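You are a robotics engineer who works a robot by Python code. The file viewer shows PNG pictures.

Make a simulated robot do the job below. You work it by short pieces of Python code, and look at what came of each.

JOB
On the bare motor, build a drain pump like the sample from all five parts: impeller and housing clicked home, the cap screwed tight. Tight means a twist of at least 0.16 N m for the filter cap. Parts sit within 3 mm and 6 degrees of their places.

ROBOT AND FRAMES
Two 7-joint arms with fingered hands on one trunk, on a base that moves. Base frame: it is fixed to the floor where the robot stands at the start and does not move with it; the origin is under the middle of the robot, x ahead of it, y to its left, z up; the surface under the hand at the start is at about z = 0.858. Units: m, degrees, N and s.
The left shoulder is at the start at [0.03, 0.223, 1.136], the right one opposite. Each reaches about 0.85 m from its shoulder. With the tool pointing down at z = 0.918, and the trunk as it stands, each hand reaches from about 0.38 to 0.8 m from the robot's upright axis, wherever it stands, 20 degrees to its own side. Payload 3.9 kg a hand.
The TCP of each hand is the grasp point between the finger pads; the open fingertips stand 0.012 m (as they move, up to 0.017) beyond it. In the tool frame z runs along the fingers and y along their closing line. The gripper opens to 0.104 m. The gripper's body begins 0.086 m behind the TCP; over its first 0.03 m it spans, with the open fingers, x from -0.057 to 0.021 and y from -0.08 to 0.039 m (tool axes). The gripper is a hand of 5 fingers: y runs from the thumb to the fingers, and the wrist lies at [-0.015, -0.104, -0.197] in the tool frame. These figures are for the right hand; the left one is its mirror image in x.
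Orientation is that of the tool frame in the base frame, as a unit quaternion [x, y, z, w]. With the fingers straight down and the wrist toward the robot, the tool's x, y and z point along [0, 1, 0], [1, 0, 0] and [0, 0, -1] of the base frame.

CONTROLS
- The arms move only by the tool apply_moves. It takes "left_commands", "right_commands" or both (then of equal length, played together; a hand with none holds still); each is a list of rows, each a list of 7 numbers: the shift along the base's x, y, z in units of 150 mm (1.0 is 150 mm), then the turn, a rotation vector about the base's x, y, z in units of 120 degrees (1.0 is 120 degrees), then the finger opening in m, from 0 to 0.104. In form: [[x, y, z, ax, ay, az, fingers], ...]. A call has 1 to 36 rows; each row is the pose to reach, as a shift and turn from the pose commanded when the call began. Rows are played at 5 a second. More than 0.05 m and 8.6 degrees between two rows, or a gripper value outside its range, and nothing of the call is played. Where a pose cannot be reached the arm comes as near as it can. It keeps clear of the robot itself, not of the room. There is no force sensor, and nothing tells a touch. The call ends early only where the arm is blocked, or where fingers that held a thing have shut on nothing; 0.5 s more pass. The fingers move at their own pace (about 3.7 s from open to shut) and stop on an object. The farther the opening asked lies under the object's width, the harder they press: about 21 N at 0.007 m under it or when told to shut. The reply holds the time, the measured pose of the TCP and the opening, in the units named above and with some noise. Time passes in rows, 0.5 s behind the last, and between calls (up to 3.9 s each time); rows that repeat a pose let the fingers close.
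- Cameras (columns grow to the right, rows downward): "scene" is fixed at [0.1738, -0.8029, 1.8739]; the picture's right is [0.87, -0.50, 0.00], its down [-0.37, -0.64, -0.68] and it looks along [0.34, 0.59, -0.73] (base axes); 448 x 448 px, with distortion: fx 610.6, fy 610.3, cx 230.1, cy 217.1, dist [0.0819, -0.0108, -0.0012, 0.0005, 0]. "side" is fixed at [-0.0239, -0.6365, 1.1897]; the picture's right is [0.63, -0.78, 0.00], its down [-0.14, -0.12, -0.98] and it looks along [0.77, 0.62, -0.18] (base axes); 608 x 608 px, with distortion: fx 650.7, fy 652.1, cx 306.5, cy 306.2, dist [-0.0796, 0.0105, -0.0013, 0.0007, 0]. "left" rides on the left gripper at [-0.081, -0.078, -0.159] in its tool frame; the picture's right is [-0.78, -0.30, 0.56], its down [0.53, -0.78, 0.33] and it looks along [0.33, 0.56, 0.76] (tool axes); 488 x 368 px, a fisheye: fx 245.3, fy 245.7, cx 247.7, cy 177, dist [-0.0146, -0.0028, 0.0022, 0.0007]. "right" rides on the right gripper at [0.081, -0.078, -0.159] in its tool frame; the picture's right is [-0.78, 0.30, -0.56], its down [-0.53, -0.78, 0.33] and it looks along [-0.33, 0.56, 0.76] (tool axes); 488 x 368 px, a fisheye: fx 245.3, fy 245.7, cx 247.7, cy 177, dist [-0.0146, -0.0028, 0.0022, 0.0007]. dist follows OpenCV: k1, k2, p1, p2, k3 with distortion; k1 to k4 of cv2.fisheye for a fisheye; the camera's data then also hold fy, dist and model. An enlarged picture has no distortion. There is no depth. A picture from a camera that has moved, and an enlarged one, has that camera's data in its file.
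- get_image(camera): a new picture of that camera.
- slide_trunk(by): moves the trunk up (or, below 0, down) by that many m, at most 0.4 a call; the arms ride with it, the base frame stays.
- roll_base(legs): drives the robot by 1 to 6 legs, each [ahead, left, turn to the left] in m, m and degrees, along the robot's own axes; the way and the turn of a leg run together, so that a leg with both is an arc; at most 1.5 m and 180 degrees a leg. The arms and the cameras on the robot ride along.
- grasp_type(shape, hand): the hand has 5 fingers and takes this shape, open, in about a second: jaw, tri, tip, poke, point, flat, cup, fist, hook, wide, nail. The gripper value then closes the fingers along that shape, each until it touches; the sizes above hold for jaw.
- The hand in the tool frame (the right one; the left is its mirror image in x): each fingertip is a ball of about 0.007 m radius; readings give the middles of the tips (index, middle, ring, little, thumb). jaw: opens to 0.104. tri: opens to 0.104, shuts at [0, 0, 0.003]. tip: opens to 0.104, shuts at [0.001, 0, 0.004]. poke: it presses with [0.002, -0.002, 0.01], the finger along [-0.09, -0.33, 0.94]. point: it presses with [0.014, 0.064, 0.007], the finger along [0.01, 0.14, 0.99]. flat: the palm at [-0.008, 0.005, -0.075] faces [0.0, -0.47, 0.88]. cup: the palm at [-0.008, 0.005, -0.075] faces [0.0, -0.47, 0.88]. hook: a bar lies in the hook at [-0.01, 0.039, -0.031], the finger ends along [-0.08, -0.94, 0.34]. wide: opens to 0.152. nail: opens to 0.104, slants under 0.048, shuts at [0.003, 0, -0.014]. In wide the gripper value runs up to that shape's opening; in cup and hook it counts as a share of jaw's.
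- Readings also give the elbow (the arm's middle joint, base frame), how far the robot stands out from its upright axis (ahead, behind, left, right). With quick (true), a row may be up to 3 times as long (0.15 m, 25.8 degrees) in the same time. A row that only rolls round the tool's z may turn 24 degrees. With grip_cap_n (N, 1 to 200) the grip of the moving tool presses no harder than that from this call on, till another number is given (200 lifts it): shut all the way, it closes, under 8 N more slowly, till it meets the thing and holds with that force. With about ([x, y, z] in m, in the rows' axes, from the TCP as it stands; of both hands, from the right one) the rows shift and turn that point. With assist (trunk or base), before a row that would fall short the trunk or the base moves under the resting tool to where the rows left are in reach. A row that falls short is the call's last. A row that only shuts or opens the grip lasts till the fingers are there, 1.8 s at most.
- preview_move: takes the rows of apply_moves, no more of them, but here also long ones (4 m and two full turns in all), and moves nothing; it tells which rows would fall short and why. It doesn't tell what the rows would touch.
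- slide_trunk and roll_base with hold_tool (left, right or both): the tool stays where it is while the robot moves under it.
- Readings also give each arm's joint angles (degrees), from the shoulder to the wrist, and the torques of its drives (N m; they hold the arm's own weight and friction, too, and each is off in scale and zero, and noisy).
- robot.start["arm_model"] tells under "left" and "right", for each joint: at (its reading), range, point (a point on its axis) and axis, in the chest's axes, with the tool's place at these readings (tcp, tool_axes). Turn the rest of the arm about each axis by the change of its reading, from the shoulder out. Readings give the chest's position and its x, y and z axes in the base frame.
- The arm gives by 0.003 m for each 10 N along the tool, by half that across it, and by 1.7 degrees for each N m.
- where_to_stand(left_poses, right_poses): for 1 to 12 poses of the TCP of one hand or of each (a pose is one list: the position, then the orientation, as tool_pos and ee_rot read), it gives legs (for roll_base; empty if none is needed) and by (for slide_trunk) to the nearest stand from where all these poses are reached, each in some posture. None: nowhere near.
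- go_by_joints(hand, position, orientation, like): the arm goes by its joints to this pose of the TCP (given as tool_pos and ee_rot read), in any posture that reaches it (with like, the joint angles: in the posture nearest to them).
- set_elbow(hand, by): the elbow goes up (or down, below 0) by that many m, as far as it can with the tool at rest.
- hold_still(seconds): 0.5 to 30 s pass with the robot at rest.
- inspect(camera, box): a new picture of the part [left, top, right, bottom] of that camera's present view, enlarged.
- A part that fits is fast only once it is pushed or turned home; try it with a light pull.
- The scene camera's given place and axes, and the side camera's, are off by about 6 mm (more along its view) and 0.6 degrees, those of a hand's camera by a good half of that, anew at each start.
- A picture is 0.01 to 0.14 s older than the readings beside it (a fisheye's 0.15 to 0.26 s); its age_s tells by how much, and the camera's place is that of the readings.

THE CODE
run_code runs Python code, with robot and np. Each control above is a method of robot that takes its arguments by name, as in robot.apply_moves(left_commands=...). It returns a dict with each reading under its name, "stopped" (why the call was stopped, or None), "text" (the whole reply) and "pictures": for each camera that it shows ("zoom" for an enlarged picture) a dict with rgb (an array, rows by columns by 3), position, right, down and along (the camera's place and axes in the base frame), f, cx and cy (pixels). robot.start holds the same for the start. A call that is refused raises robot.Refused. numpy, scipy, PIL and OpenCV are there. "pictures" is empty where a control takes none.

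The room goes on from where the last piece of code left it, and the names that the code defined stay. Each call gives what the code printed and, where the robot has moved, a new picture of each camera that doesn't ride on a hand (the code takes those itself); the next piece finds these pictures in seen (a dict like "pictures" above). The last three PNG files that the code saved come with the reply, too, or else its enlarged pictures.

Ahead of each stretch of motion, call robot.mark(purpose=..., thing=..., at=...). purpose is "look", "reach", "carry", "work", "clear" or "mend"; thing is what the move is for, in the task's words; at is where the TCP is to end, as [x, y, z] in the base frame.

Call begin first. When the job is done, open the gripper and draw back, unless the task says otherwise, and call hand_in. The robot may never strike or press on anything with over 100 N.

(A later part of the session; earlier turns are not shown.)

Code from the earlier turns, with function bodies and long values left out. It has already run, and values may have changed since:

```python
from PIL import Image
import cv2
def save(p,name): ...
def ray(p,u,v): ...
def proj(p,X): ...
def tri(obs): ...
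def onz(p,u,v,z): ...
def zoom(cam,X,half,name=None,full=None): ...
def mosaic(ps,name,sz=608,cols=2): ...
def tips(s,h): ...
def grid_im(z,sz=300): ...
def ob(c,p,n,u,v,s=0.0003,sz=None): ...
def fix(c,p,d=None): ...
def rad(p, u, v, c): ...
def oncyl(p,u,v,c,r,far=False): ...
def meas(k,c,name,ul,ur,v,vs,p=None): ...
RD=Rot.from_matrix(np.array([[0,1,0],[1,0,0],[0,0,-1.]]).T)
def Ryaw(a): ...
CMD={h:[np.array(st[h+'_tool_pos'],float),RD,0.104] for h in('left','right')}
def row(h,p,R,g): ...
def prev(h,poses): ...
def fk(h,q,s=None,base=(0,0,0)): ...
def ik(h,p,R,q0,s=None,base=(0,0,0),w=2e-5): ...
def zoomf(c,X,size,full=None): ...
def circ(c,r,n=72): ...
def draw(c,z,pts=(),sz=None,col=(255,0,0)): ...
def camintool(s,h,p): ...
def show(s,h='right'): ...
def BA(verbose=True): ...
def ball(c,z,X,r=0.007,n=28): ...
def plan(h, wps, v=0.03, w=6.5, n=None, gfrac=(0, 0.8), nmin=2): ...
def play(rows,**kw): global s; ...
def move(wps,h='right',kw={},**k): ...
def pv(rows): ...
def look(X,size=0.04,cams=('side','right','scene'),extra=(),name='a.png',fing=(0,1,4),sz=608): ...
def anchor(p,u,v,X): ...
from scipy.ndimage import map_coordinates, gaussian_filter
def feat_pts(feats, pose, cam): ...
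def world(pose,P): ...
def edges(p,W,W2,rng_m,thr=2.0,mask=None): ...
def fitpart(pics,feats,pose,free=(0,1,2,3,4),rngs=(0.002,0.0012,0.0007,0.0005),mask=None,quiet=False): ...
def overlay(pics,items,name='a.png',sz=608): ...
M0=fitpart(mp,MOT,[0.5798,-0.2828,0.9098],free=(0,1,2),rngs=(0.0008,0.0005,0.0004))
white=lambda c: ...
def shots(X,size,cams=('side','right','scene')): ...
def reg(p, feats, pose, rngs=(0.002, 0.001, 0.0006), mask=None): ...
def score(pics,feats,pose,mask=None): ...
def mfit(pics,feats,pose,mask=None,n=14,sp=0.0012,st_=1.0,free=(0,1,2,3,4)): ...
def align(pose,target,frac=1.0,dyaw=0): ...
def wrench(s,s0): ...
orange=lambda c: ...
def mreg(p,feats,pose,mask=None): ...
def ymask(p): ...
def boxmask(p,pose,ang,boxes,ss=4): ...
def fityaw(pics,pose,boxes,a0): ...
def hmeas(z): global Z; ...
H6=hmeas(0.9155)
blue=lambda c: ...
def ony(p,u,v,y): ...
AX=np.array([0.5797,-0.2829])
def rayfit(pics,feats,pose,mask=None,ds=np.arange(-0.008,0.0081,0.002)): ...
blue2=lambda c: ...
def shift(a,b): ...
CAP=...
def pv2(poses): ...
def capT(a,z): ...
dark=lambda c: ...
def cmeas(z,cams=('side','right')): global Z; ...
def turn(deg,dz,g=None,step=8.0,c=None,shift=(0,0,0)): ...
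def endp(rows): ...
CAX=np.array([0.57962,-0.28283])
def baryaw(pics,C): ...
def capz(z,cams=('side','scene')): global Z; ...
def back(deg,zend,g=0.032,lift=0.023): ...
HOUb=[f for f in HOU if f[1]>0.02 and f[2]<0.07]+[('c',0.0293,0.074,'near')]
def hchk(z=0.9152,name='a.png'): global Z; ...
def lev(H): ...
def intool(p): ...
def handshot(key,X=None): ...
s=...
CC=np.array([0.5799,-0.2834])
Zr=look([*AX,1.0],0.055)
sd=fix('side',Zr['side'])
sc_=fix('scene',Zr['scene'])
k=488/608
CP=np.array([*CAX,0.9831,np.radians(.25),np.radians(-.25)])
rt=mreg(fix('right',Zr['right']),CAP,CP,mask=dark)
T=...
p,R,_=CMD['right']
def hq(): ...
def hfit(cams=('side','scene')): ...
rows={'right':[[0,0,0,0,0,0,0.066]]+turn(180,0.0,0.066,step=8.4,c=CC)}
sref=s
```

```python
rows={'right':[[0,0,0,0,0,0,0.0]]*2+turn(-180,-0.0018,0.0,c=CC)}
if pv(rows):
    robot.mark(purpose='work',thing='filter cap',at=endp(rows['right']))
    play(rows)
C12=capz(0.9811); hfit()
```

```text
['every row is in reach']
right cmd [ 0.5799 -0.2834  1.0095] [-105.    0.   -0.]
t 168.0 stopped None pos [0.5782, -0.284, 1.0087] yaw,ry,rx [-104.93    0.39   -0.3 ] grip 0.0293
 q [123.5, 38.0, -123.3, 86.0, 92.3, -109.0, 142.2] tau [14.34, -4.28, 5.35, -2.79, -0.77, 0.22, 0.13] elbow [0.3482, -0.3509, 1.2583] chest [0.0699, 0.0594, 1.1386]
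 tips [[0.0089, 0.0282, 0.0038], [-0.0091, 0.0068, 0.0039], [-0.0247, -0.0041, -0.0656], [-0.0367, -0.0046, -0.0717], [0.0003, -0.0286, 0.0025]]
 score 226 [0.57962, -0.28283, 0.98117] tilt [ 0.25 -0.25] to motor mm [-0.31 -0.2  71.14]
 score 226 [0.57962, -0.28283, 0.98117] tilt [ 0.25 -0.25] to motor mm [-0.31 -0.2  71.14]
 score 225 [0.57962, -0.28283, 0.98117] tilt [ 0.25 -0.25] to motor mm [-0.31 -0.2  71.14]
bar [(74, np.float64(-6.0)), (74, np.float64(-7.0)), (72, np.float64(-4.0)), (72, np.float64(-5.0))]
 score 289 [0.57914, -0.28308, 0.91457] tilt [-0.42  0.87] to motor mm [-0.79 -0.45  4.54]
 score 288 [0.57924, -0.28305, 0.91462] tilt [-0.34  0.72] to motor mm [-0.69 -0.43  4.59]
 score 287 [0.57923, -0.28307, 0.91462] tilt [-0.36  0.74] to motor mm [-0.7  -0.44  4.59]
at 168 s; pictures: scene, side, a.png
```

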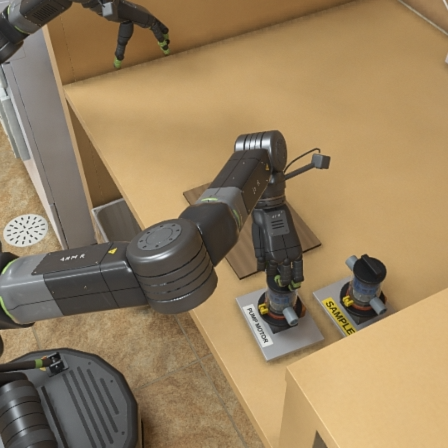

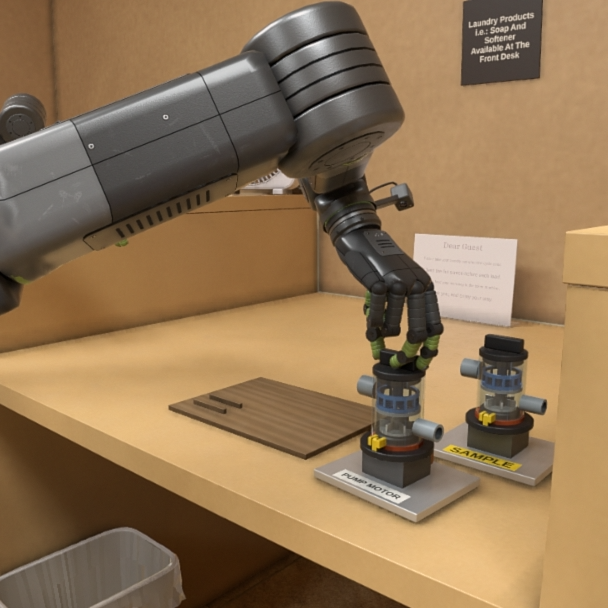

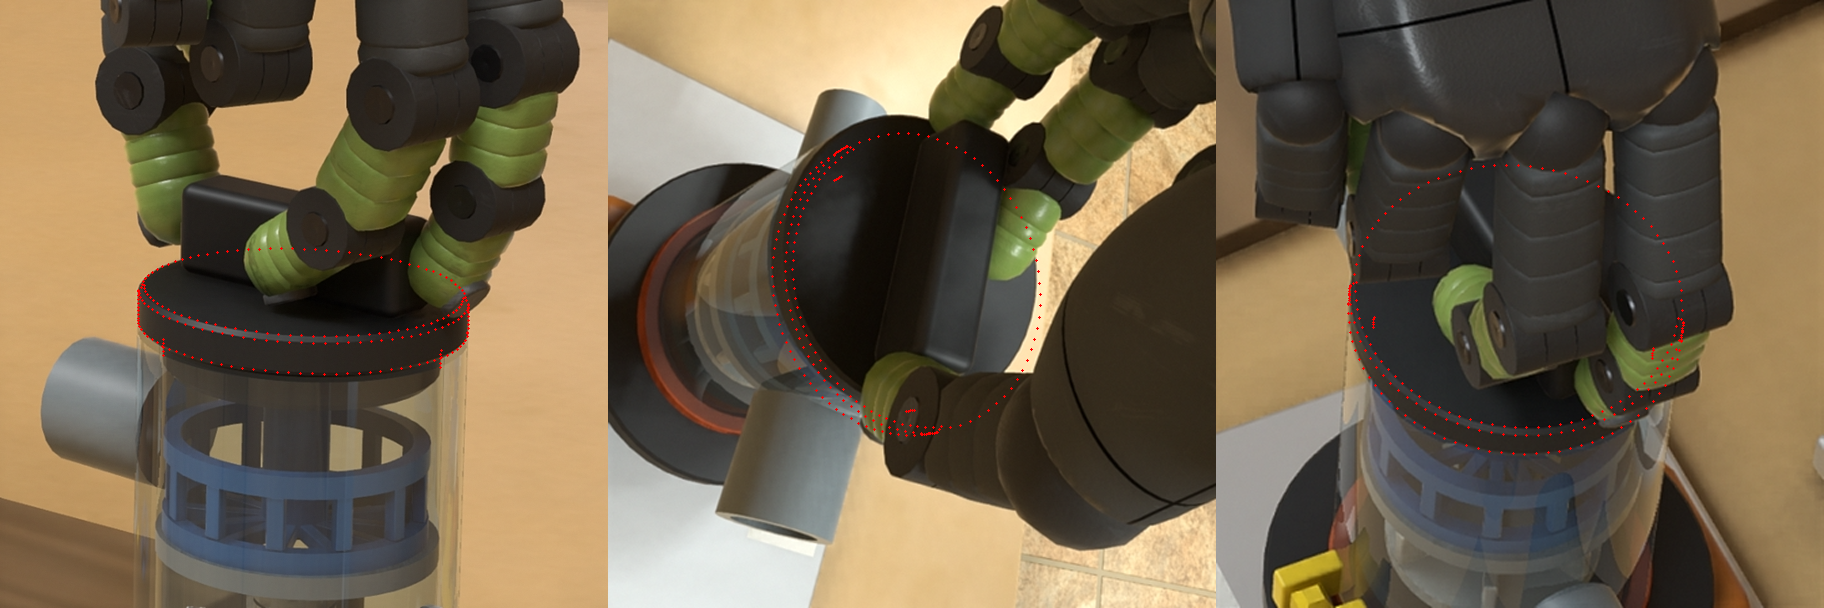

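```python
HOUb=[f for f in HOUb if not(f[0]=='c' and f[2]>0.07)]
hfit()
rows={'right':[[0,0,0,0,0,0,0.074]]+turn(185,0.9982-CMD['right'][0][2],0.074,step=8.4,c=CC)}
if pv(rows):
    robot.mark(purpose='reach',thing='filter cap',at=endp(rows['right']))
    play(rows)
sref=s
hfit(('side',))
REF=shots([M0[0],M0[1],0.935],0.06,('side',))['side']
Zr=look([*AX,0.995],0.06,cams=('side','right'),sz=800)
```

```text
score 244 [0.57896, -0.28311, 0.91466] tilt [-0.36  1.04] to motor mm [-0.97 -0.48  4.63]
 score 243 [0.57894, -0.2831, 0.91465] tilt [-0.35  1.08] to motor mm [-1.   -0.47  4.62]
 score 242 [0.57895, -0.28309, 0.91465] tilt [-0.34  1.07] to motor mm [-0.98 -0.46  4.62]
['every row is in reach']
right cmd [ 0.5799 -0.2834  0.9982] [80.  0. -0.]
t 174.9 stopped None pos [0.5791, -0.2832, 0.9979] yaw,ry,rx [79.79  0.09  0.24] grip 0.0766
 q [112.9, 61.2, -107.3, 76.0, 133.3, -77.1, -69.7] tau [12.71, -2.98, 6.4, -0.3, 0.54, 0.3, -0.04] elbow [0.2738, -0.4397, 1.1863] chest [0.0697, 0.0593, 1.1371]
 tips [[0.0074, 0.0437, 0.0044], [-0.0078, 0.0441, 0.0035], [-0.0252, -0.0061, -0.0557], [-0.0374, -0.0093, -0.0615], [0.0004, -0.0448, 0.0033]]
 score 111 [0.57978, -0.28276, 0.91462] tilt [-0.3   0.48] to motor mm [-0.16 -0.14  4.59]
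 score 111 [0.57978, -0.28276, 0.91463] tilt [-0.3   0.45] to motor mm [-0.16 -0.14  4.6 ]
 score 110 [0.57978, -0.28276, 0.91465] tilt [-0.28  0.41] to motor mm [-0.16 -0.14  4.62]
at 175 s; pictures: scene, side, a.png
```

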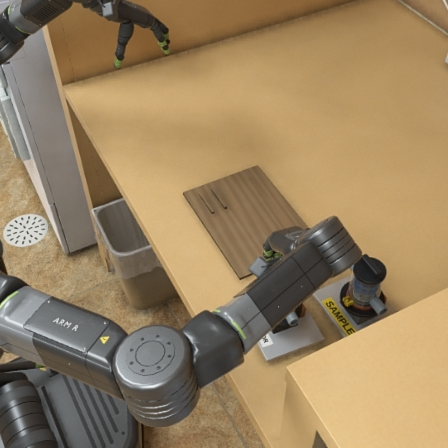

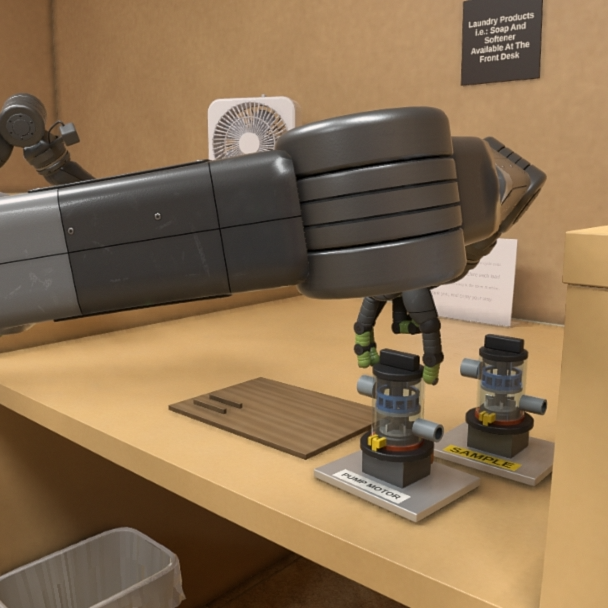

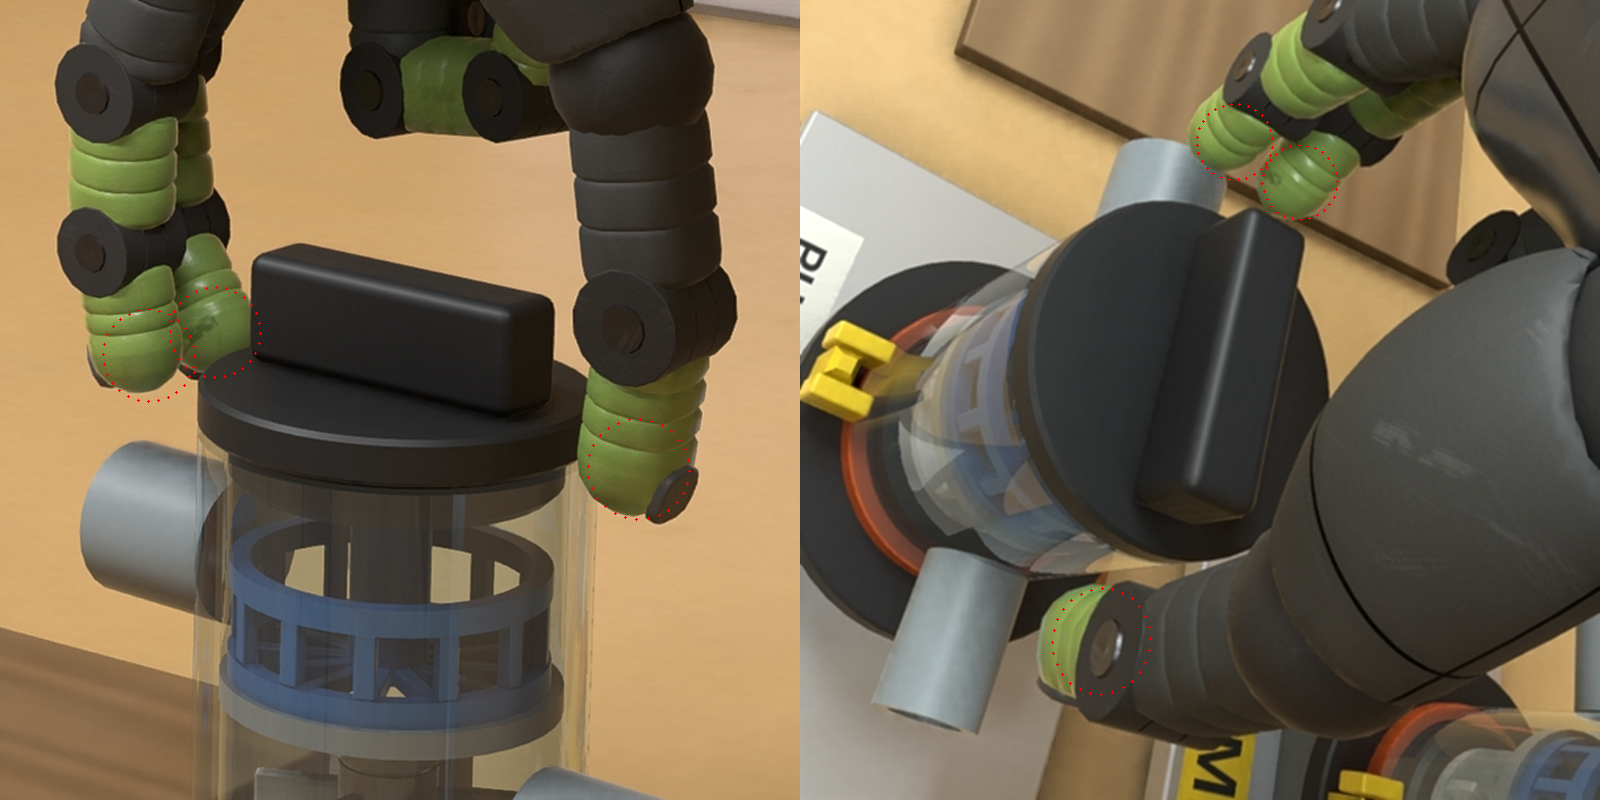

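```python
import glob,os,json
fs=sorted(glob.glob('**/*_zoom.png',recursive=True),key=lambda f:int(os.path.basename(f).split('_')[0]))
print(len(fs),fs[-1],Image.open(fs[-1]).info)
cur=hq()['side']
same=[]
for f in fs:
    inf=str(Image.open(f).info)
    if str(cur['cx']) in inf and str(cur['cy']) in inf: same.append(f)
print(same)
def subshift(A,B,box):
    l,t,r,b=box; a=np.asarray(A,np.float32)[...,:3].mean(2);bb=np.asarray(B,np.float32)[...,:3].mean(2)
    w=np.array([[1,0,l],[0,1,t]],np.float32)
    cc,w=cv2.findTransformECC(a[t:b,l:r].copy(),bb,w,cv2.MOTION_TRANSLATION,(3,100,1e-6),None,3); return np.round([w[0,2]-l,w[1,2]-t],2)
for f in same:
    A=np.asarray(Image.open(f)); print(f,subshift(cur['rgb'],A,(455,395,540,470)),subshift(cur['rgb'],A,(200,470,250,530)))
save(cur,'a.png')
```

```text
318 pics/723_zoom.png {}
[]
at 175 s; pictures: a.png
```

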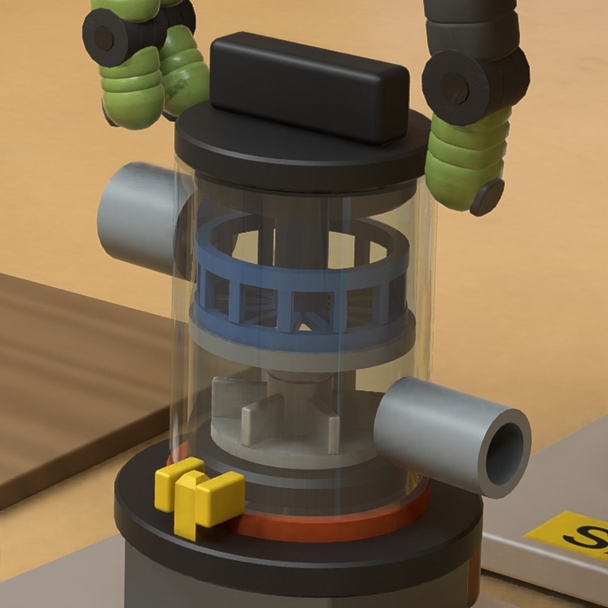

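```python
c0=np.asarray(cur['rgb'],float)
for f in fs[-130:]:
    A=np.asarray(Image.open(f).convert('RGB'))
    if A.shape!=c0.shape: continue
    if np.abs(A[280:600,0:90]-c0[280:600,0:90]).mean()<12:
        try: print(f,'flange',subshift(cur['rgb'],A,(100,470,140,560)),'low pipe',subshift(cur['rgb'],A,(470,400,540,500)),'up pipe',subshift(cur['rgb'],A,(90,190,125,265)),'fork',subshift(cur['rgb'],A,(205,470,250,530)))
        except Exception as e: print(f,'-')
```

```text
pics/515_zoom.png flange [0.08 0.16] low pipe [-3.08  1.8 ] up pipe [0.08 0.83] fork [-1.77  0.69]
pics/521_zoom.png flange [0.07 0.18] low pipe [ -4.95 -16.46] up pipe [  0.71 -12.57] fork [-1.45 14.75]
pics/545_zoom.png flange [0.07 0.17] low pipe [ 0.27 -1.16] up pipe [-3.62  1.41] fork [1.02 0.54]
pics/601_zoom.png flange [0.09 0.14] low pipe [-3.61  2.83] up pipe [1.15 0.8 ] fork [-2.54  1.03]
pics/607_zoom.png flange [0.08 0.15] low pipe [-3.62  2.53] up pipe [1.11 1.03] fork [-2.52  0.91]
pics/615_zoom.png flange [0.08 0.12] low pipe [-3.34  2.71] up pipe [1.32 0.74] fork [-2.15  0.86]
pics/641_zoom.png flange [0.11 0.14] low pipe [-3.65 -4.63] up pipe [-2.77 -5.02] fork [-3.23 -3.43]
pics/647_zoom.png flange [0.12 0.15] low pipe [-0.08  0.07] up pipe [-0.01 -0.87] fork [0.26 0.07]
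pics/653_zoom.png flange [0.1  0.18] low pipe [-0.1   0.09] up pipe [ 0.05 -0.91] fork [0.21 0.05]
pics/682_zoom.png flange [0.08 0.15] low pipe [-0.   -0.08] up pipe [ 0.06 -0.07] fork [0.24 0.  ]
pics/704_zoom.png flange [0.07 0.13] low pipe [-0.01 -0.04] up pipe [ 0.11 -0.07] fork [ 0.18 -0.01]
pics/709_zoom.png flange [0.08 0.12] low pipe [-0.01 -0.07] up pipe [ 0.11 -0.1 ] fork [ 0.16 -0.03]
pics/715_zoom.png flange [0.01 0.05] low pipe [ 0.02 -0.  ] up pipe [-0.    0.01] fork [0. 0.]
at 175 s; pictures: none, as the robot has not moved
```

```python
LREF=cur
def latched():
    A=shots([M0[0],M0[1],0.955],0.07,('side',))['side']['rgb']
    print('flange',subshift(LREF['rgb'],A,(100,470,140,560)),'low pipe',subshift(LREF['rgb'],A,(470,400,540,500)),'fork',subshift(LREF['rgb'],A,(205,470,250,530)))
robot.mark(purpose='reach',thing='filter cap',at=CMD['right'][0].tolist())
play({'right':[[0,0,0,0,0,0,0.0]]*2},grip_cap_n=7)
wrench(s,sref); latched()
Zr=look([*AX,0.995],0.06,cams=('side','right'),sz=800)
```

```text
right cmd [ 0.5799 -0.2834  0.9982] [80.  0. -0.]
t 177.4 stopped None pos [0.5791, -0.2828, 0.9979] yaw,ry,rx [80.02  0.   -0.  ] grip 0.0514
 q [112.9, 61.1, -107.3, 76.0, 133.3, -77.1, -69.7] tau [13.27, -3.66, 6.82, -1.08, 0.63, 0.18, -0.08] elbow [0.2738, -0.4397, 1.1863] chest [0.0696, 0.0594, 1.1371]
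 tips [[0.009, 0.031, 0.0042], [-0.0077, 0.0325, 0.0039], [-0.0249, -0.0062, -0.0625], [-0.0375, -0.007, -0.0679], [-0.0005, -0.036, 0.0028]]
dtau [ 0.56 -0.68  0.42 -0.78  0.09 -0.12 -0.04] force by hand [-0.4 -0.5  1.5]
flange [0.02 0.03] low pipe [0.01 0.  ] fork [0.04 0.  ]
at 177 s; pictures: scene, side, a.png
```

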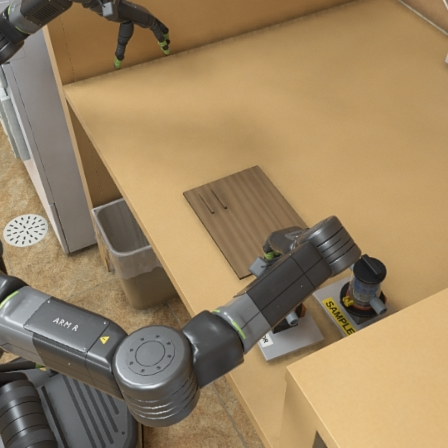

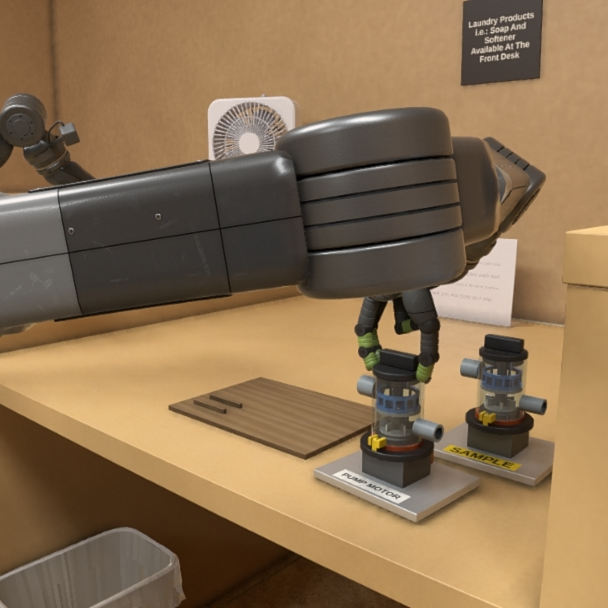

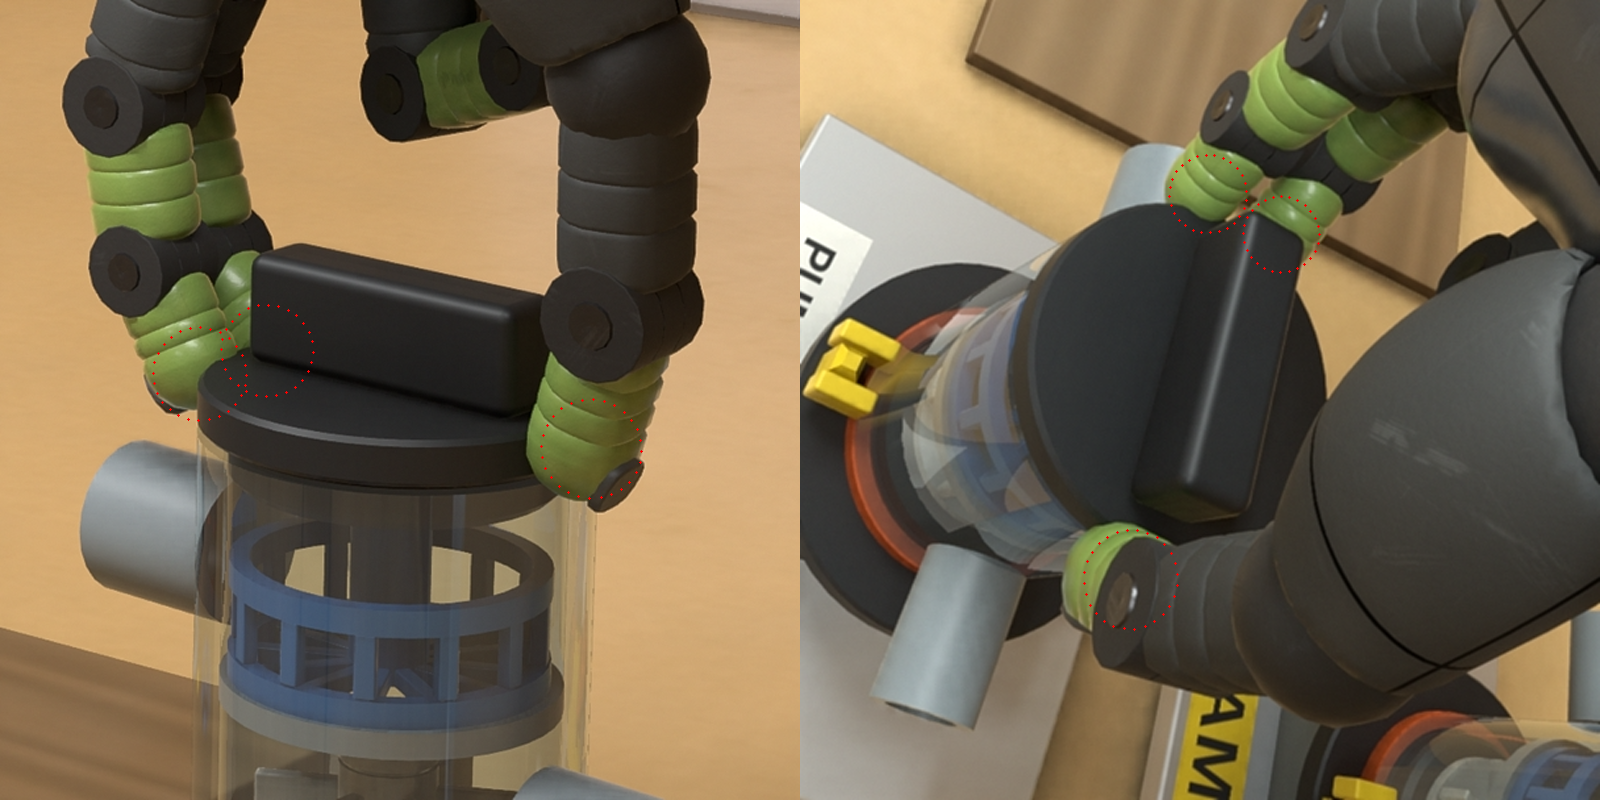

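```python
def barrel(zc):
    q=intool(zoomf('right',[*AX,1.0],0.05)); pc,Rc,_=CMD['right']
    g=np.linspace(-0.04,0.04,400); X,Y=np.meshgrid(-g,-g)
    W=pc+Rc.apply(np.stack([X.ravel(),Y.ravel(),np.full(X.size,pc[2]-(zc+0.031))],1))
    uv=proj(q,W).reshape(400,400,2).astype(np.float32)-0.5
    im=cv2.remap(np.asarray(q['rgb']).astype(np.uint8),uv[...,0],uv[...,1],cv2.INTER_CUBIC)
    G=gaussian_filter(np.sqrt(im.astype(float).mean(2)),1.5); best=[]
    for a in np.arange(-60,60,0.25):
        M=cv2.getRotationMatrix2D((200,200),-a,1); r=cv2.warpAffine(G,M,(400,400))[125:275,145:255]
        best.append((np.sum(np.diff(r.mean(0))**2),a))
    return max(best)[1],np.clip((im/255.)**0.55*255,0,255).astype(np.uint8)
def twist(s):
    P,M,pts,ax=fk('right',s['right_joint angles'],s); r=P-pts[5]; r/=np.linalg.norm(r)
    Mw=np.linalg.solve(ax[4:7],np.array(s['right_joint torques'][4:7])); return -(Mw@r)/r[2]
LOG=[]
def note_state(z,cams=('side','scene')):
    Zs=shots([*AX,0.995],0.055,cams)
    C=mfit(list(Zs.values()),CAP[1:3]+CAP[5:],[*CAX,z,np.radians(.25),np.radians(-.25)],n=1,mask=dark,free=(2,))
    a,im=barrel(C[2]); psi=np.degrees((CMD['right'][1]*RD.inv()).as_euler('zyx'))[0]
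    LOG.append((round(psi,1),a,round(psi+a,1),round(C[2],5),round(twist(s),3),s['right_joint torques'][6]))
    for l in LOG: print('hand %.1f rel %.2f bar %.1f z %.5f cw twist %.3f j7 %.2f'%l)
    mosaic(list(Zs.values())+[im],'a.png',608,len(cams)+1); latched()
note_state(0.9812,('side',))
rows={'right':turn(-95,-0.0009,0.0,c=CC)}
if pv(rows):
    robot.mark(purpose='work',thing='filter cap',at=endp(rows['right']))
    play(rows,grip_cap_n=10)
note_state(0.9804)
```

```text
score 50 [0.57962, -0.28283, 0.98112] tilt [ 0.25 -0.25] to motor mm [-0.31 -0.2  71.09]
hand 80.0 rel 4.75 bar 84.7 z 0.98112 cw twist -0.152 j7 -0.08
flange [0.01 0.03] low pipe [0.02 0.02] fork [0.05 0.01]
['every row is in reach']
right cmd [ 0.5799 -0.2834  0.9973] [-15.   0.  -0.]
t 180.7 stopped None pos [0.5811, -0.2841, 0.9971] yaw,ry,rx [-14.79  -0.18   0.14] grip 0.0505
 q [129.4, 66.6, -121.6, 112.2, 70.0, -67.1, 64.3] tau [10.04, -5.73, 5.68, -0.42, -0.22, -0.27, 0.16] elbow [0.2349, -0.455, 1.2111] chest [0.07, 0.0593, 1.1369]
 tips [[0.009, 0.031, 0.0042], [-0.008, 0.0325, 0.0032], [-0.0252, -0.006, -0.0658], [-0.0375, -0.0046, -0.0706], [-0.0024, -0.0346, 0.0038]]
 score 115 [0.57962, -0.28283, 0.98038] tilt [ 0.25 -0.25] to motor mm [-0.31 -0.2  70.35]
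hand 80.0 rel 4.75 bar 84.7 z 0.98112 cw twist -0.152 j7 -0.08
hand -15.0 rel 10.50 bar -4.5 z 0.98038 cw twist 0.234 j7 0.16
flange [0.04 0.1 ] low pipe [-0.17  0.  ] fork [0.18 0.02]
at 181 s; pictures: scene, side, a.png
```

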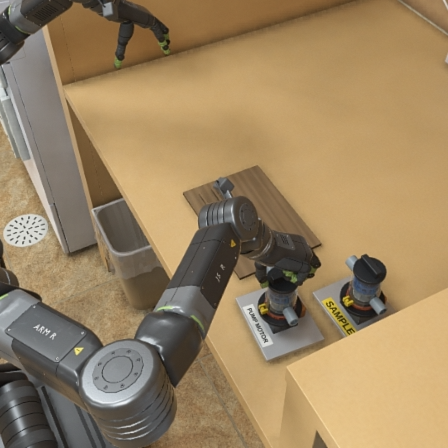

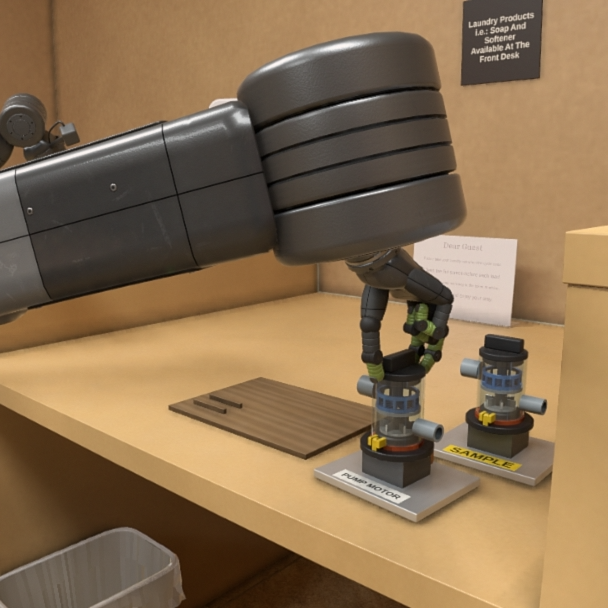

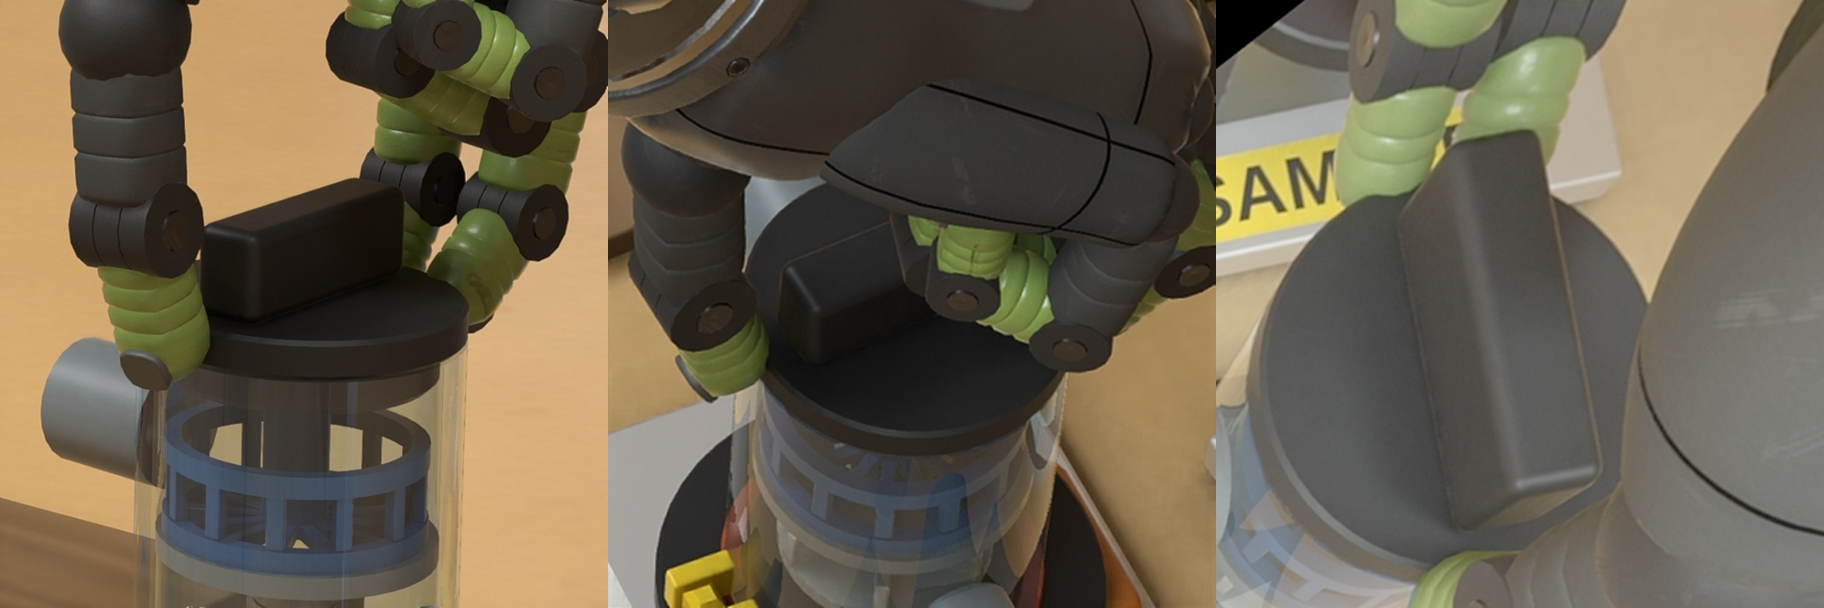

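```python
def tw(q,t):
    d=dict(s); d['right_joint angles']=q; d['right_joint torques']=[0]*4+t; return round(twist(d),3)
print('free baselines',tw([128.4,65.1,-117.9,111.6,69.9,-73.3,69.7],[-0.68,0.24,-0.03]),tw([129.0,64.6,-124.1,112.3,67.5,-67.9,71.7],[-0.82,0.27,-0.07]),tw([133.8,63.8,-120.7,110.2,73.9,-73.1,66.7],[-0.65,0.36,-0.06]),tw([130.4,68.5,-122.2,108.6,78.6,-59.2,42.6],[-0.47,0.56,0.03]),tw([126.8,69.3,-122.0,109.5,75.0,-57.1,45.2],[-0.49,0.49,-0.07]),'running',tw([116.9,70.2,-103.3,109.4,75.6,-66.7,42.7],[-0.3,0.48,0.02]),tw([122.9,38.4,-121.6,86.1,91.5,-109.9,142.3],[-0.5,-0.03,0.03]))
def nudge(deg,dz=0,**kw):
    n=int(np.ceil(abs(deg)/4)); rows=[[0,0,dz/0.15*(i+1)/n,0,0,deg/120*(i+1)/n,0.0] for i in range(n)]
    robot.mark(purpose='work',thing='filter cap',at=endp(rows)); play({'right':rows},**kw)
nudge(-12,-0.0002,grip_cap_n=14)
note_state(0.9803)
```

```text
free baselines -0.087 -0.144 -0.136 -0.02 -0.128 running -0.036 -0.063
right cmd [ 0.5799 -0.2834  0.9971] [-27.   0.  -0.]
t 181.9 stopped None pos [0.582, -0.2824, 0.9971] yaw,ry,rx [-26.15  -0.13   0.22] grip 0.0497
 q [129.0, 62.9, -122.2, 112.2, 67.6, -73.4, 77.9] tau [10.62, -5.49, 5.7, -1.41, -0.42, -0.54, 0.21] elbow [0.2485, -0.4491, 1.2207] chest [0.0699, 0.059, 1.1395]
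 tips [[0.0106, 0.0302, 0.0048], [-0.0089, 0.0322, 0.0038], [-0.0252, -0.006, -0.0658], [-0.0375, -0.0046, -0.0706], [-0.0028, -0.0352, 0.0031]]
 score 124 [0.57962, -0.28283, 0.98031] tilt [ 0.25 -0.25] to motor mm [-0.31 -0.2  70.27]
hand 80.0 rel 4.75 bar 84.7 z 0.98112 cw twist -0.152 j7 -0.08
hand -15.0 rel 10.50 bar -4.5 z 0.98038 cw twist 0.234 j7 0.16
hand -27.0 rel 15.00 bar -12.0 z 0.98031 cw twist 0.320 j7 0.21
flange [0.07 0.19] low pipe [-0.19  0.02] fork [0.11 0.05]
at 182 s; pictures: scene, side, a.png
```

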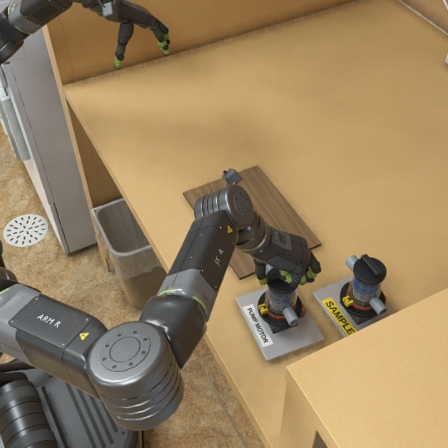

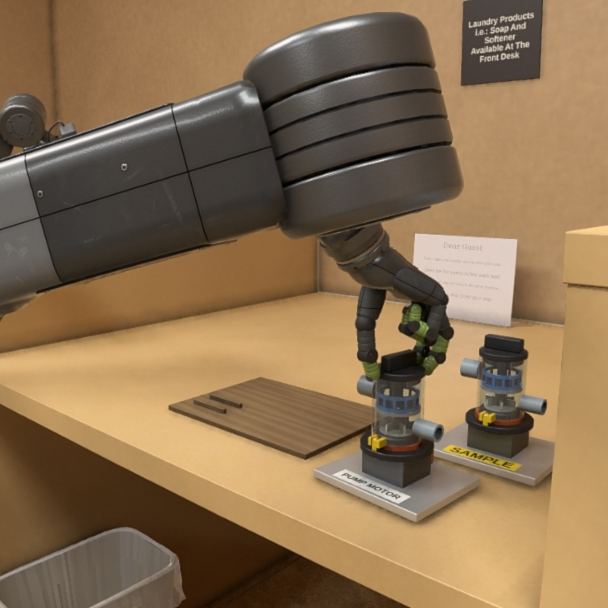

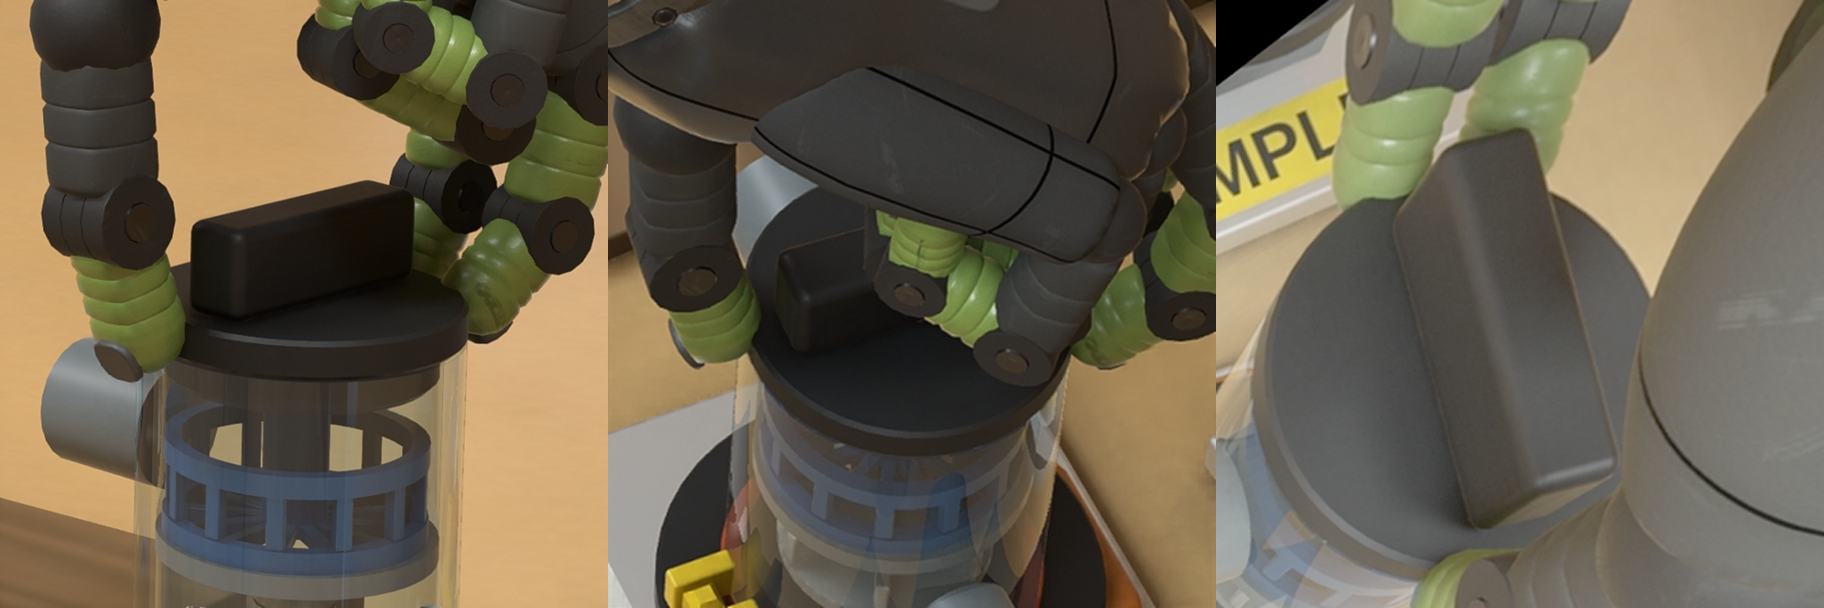

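```python
import inspect
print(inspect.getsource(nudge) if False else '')
print(CMD['right'][0], CMD['right'][2])
print({k:v for k,v in s.items() if k not in ('pictures','text')})
note_state(0.9803)
```

```text
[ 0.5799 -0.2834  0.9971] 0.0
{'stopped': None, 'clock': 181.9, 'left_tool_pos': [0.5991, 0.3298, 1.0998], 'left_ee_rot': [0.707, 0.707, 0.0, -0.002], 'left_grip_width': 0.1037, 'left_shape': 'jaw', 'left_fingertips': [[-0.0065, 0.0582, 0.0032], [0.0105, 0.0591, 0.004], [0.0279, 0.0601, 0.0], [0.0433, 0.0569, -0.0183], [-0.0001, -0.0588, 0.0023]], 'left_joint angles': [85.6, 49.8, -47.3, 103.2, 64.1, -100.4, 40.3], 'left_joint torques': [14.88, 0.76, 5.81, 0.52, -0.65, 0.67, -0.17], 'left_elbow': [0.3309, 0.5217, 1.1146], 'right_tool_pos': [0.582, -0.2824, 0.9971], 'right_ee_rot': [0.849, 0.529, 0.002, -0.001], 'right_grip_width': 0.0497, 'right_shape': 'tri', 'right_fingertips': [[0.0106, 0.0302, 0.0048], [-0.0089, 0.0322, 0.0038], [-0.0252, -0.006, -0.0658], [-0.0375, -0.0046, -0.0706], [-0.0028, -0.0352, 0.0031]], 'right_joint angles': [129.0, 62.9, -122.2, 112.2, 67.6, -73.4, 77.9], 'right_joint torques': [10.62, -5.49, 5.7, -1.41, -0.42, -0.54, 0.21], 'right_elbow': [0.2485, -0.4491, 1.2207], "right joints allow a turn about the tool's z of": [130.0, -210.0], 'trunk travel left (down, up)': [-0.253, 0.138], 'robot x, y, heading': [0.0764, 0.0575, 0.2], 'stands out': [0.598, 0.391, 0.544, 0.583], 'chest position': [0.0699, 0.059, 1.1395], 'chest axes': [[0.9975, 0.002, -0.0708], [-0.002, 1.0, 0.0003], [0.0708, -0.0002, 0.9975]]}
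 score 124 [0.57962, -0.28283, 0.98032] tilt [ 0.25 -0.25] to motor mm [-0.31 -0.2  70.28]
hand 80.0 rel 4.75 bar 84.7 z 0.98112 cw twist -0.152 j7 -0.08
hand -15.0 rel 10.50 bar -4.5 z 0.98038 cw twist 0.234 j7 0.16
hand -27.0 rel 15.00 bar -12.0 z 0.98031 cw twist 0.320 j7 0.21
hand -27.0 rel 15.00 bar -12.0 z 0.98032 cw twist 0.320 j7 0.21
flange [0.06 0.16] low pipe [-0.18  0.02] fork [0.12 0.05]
at 182 s; pictures: a.png
```

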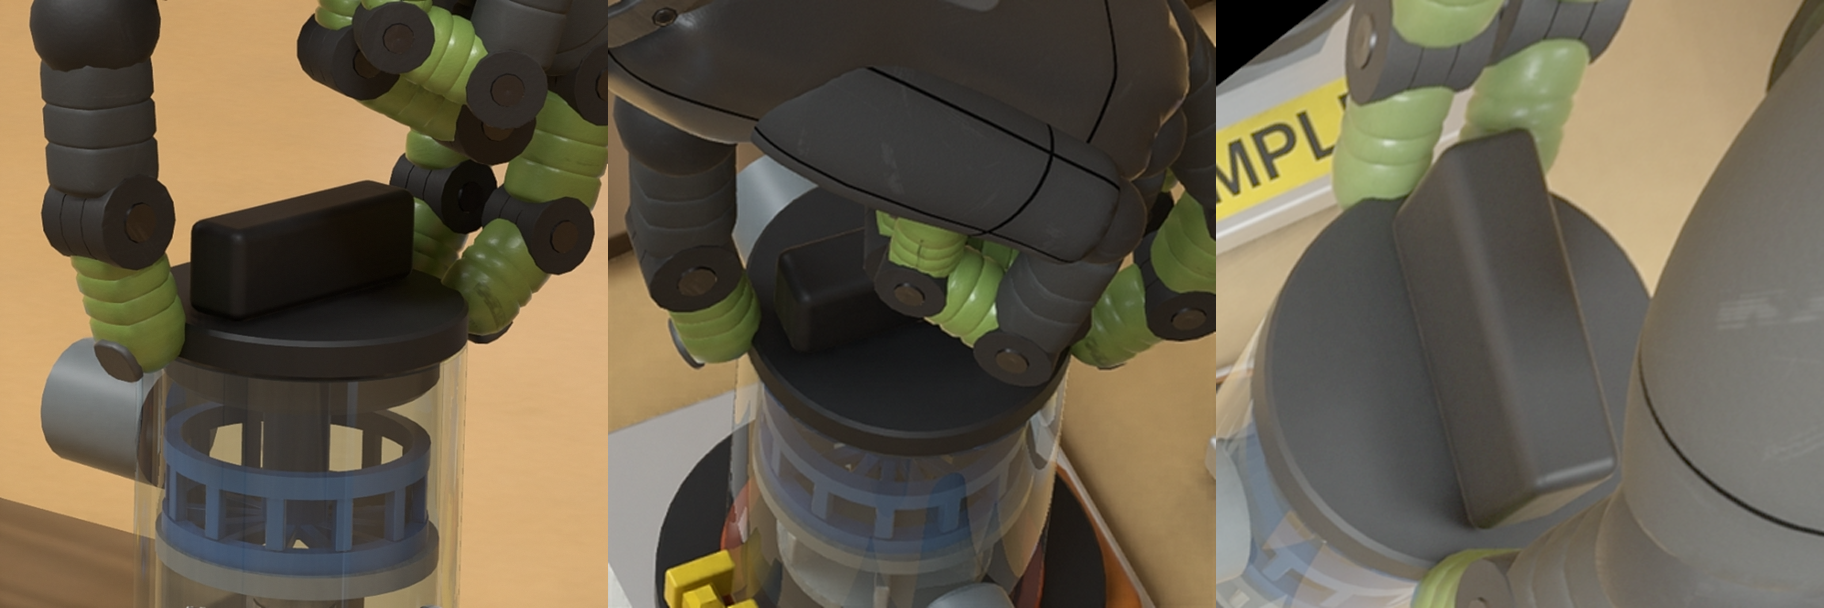

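```python
nudge(-10,-0.0001)
note_state(0.9803)
print(s['right_joint torques'], s['right_tool_pos'], s['right_ee_rot'])
```

```text
right cmd [ 0.5799 -0.2834  0.997 ] [-37.   0.  -0.]
t 183.0 stopped None pos [0.5796, -0.2826, 0.9981] yaw,ry,rx [-36.    -0.46  -0.15] grip 0.0489
 q [128.1, 59.7, -121.7, 111.9, 67.1, -79.7, 88.7] tau [10.91, -4.1, 4.75, -1.73, -0.38, -1.34, 0.17] elbow [0.2642, -0.436, 1.2253] chest [0.0698, 0.0597, 1.1388]
 tips [[0.0105, 0.0289, 0.004], [-0.0095, 0.0329, 0.004], [-0.0252, -0.006, -0.0658], [-0.0375, -0.0046, -0.0706], [0.0041, -0.0344, 0.0037]]
 score 74 [0.57962, -0.28283, 0.97922] tilt [ 0.25 -0.25] to motor mm [-0.31 -0.2  69.19]
hand 80.0 rel 4.75 bar 84.7 z 0.98112 cw twist -0.152 j7 -0.08
hand -15.0 rel 10.50 bar -4.5 z 0.98038 cw twist 0.234 j7 0.16
hand -27.0 rel 15.00 bar -12.0 z 0.98031 cw twist 0.320 j7 0.21
hand -27.0 rel 15.00 bar -12.0 z 0.98032 cw twist 0.320 j7 0.21
hand -37.0 rel 18.25 bar -18.8 z 0.97922 cw twist 0.404 j7 0.17
flange [0.08 0.2 ] low pipe [-3.5   5.49] fork [-2.11  1.78]
[10.91, -4.1, 4.75, -1.73, -0.38, -1.34, 0.17] [0.5796, -0.2826, 0.9981] [0.891, 0.454, 0.003, 0.003]
at 183 s; pictures: scene, side, a.png
```

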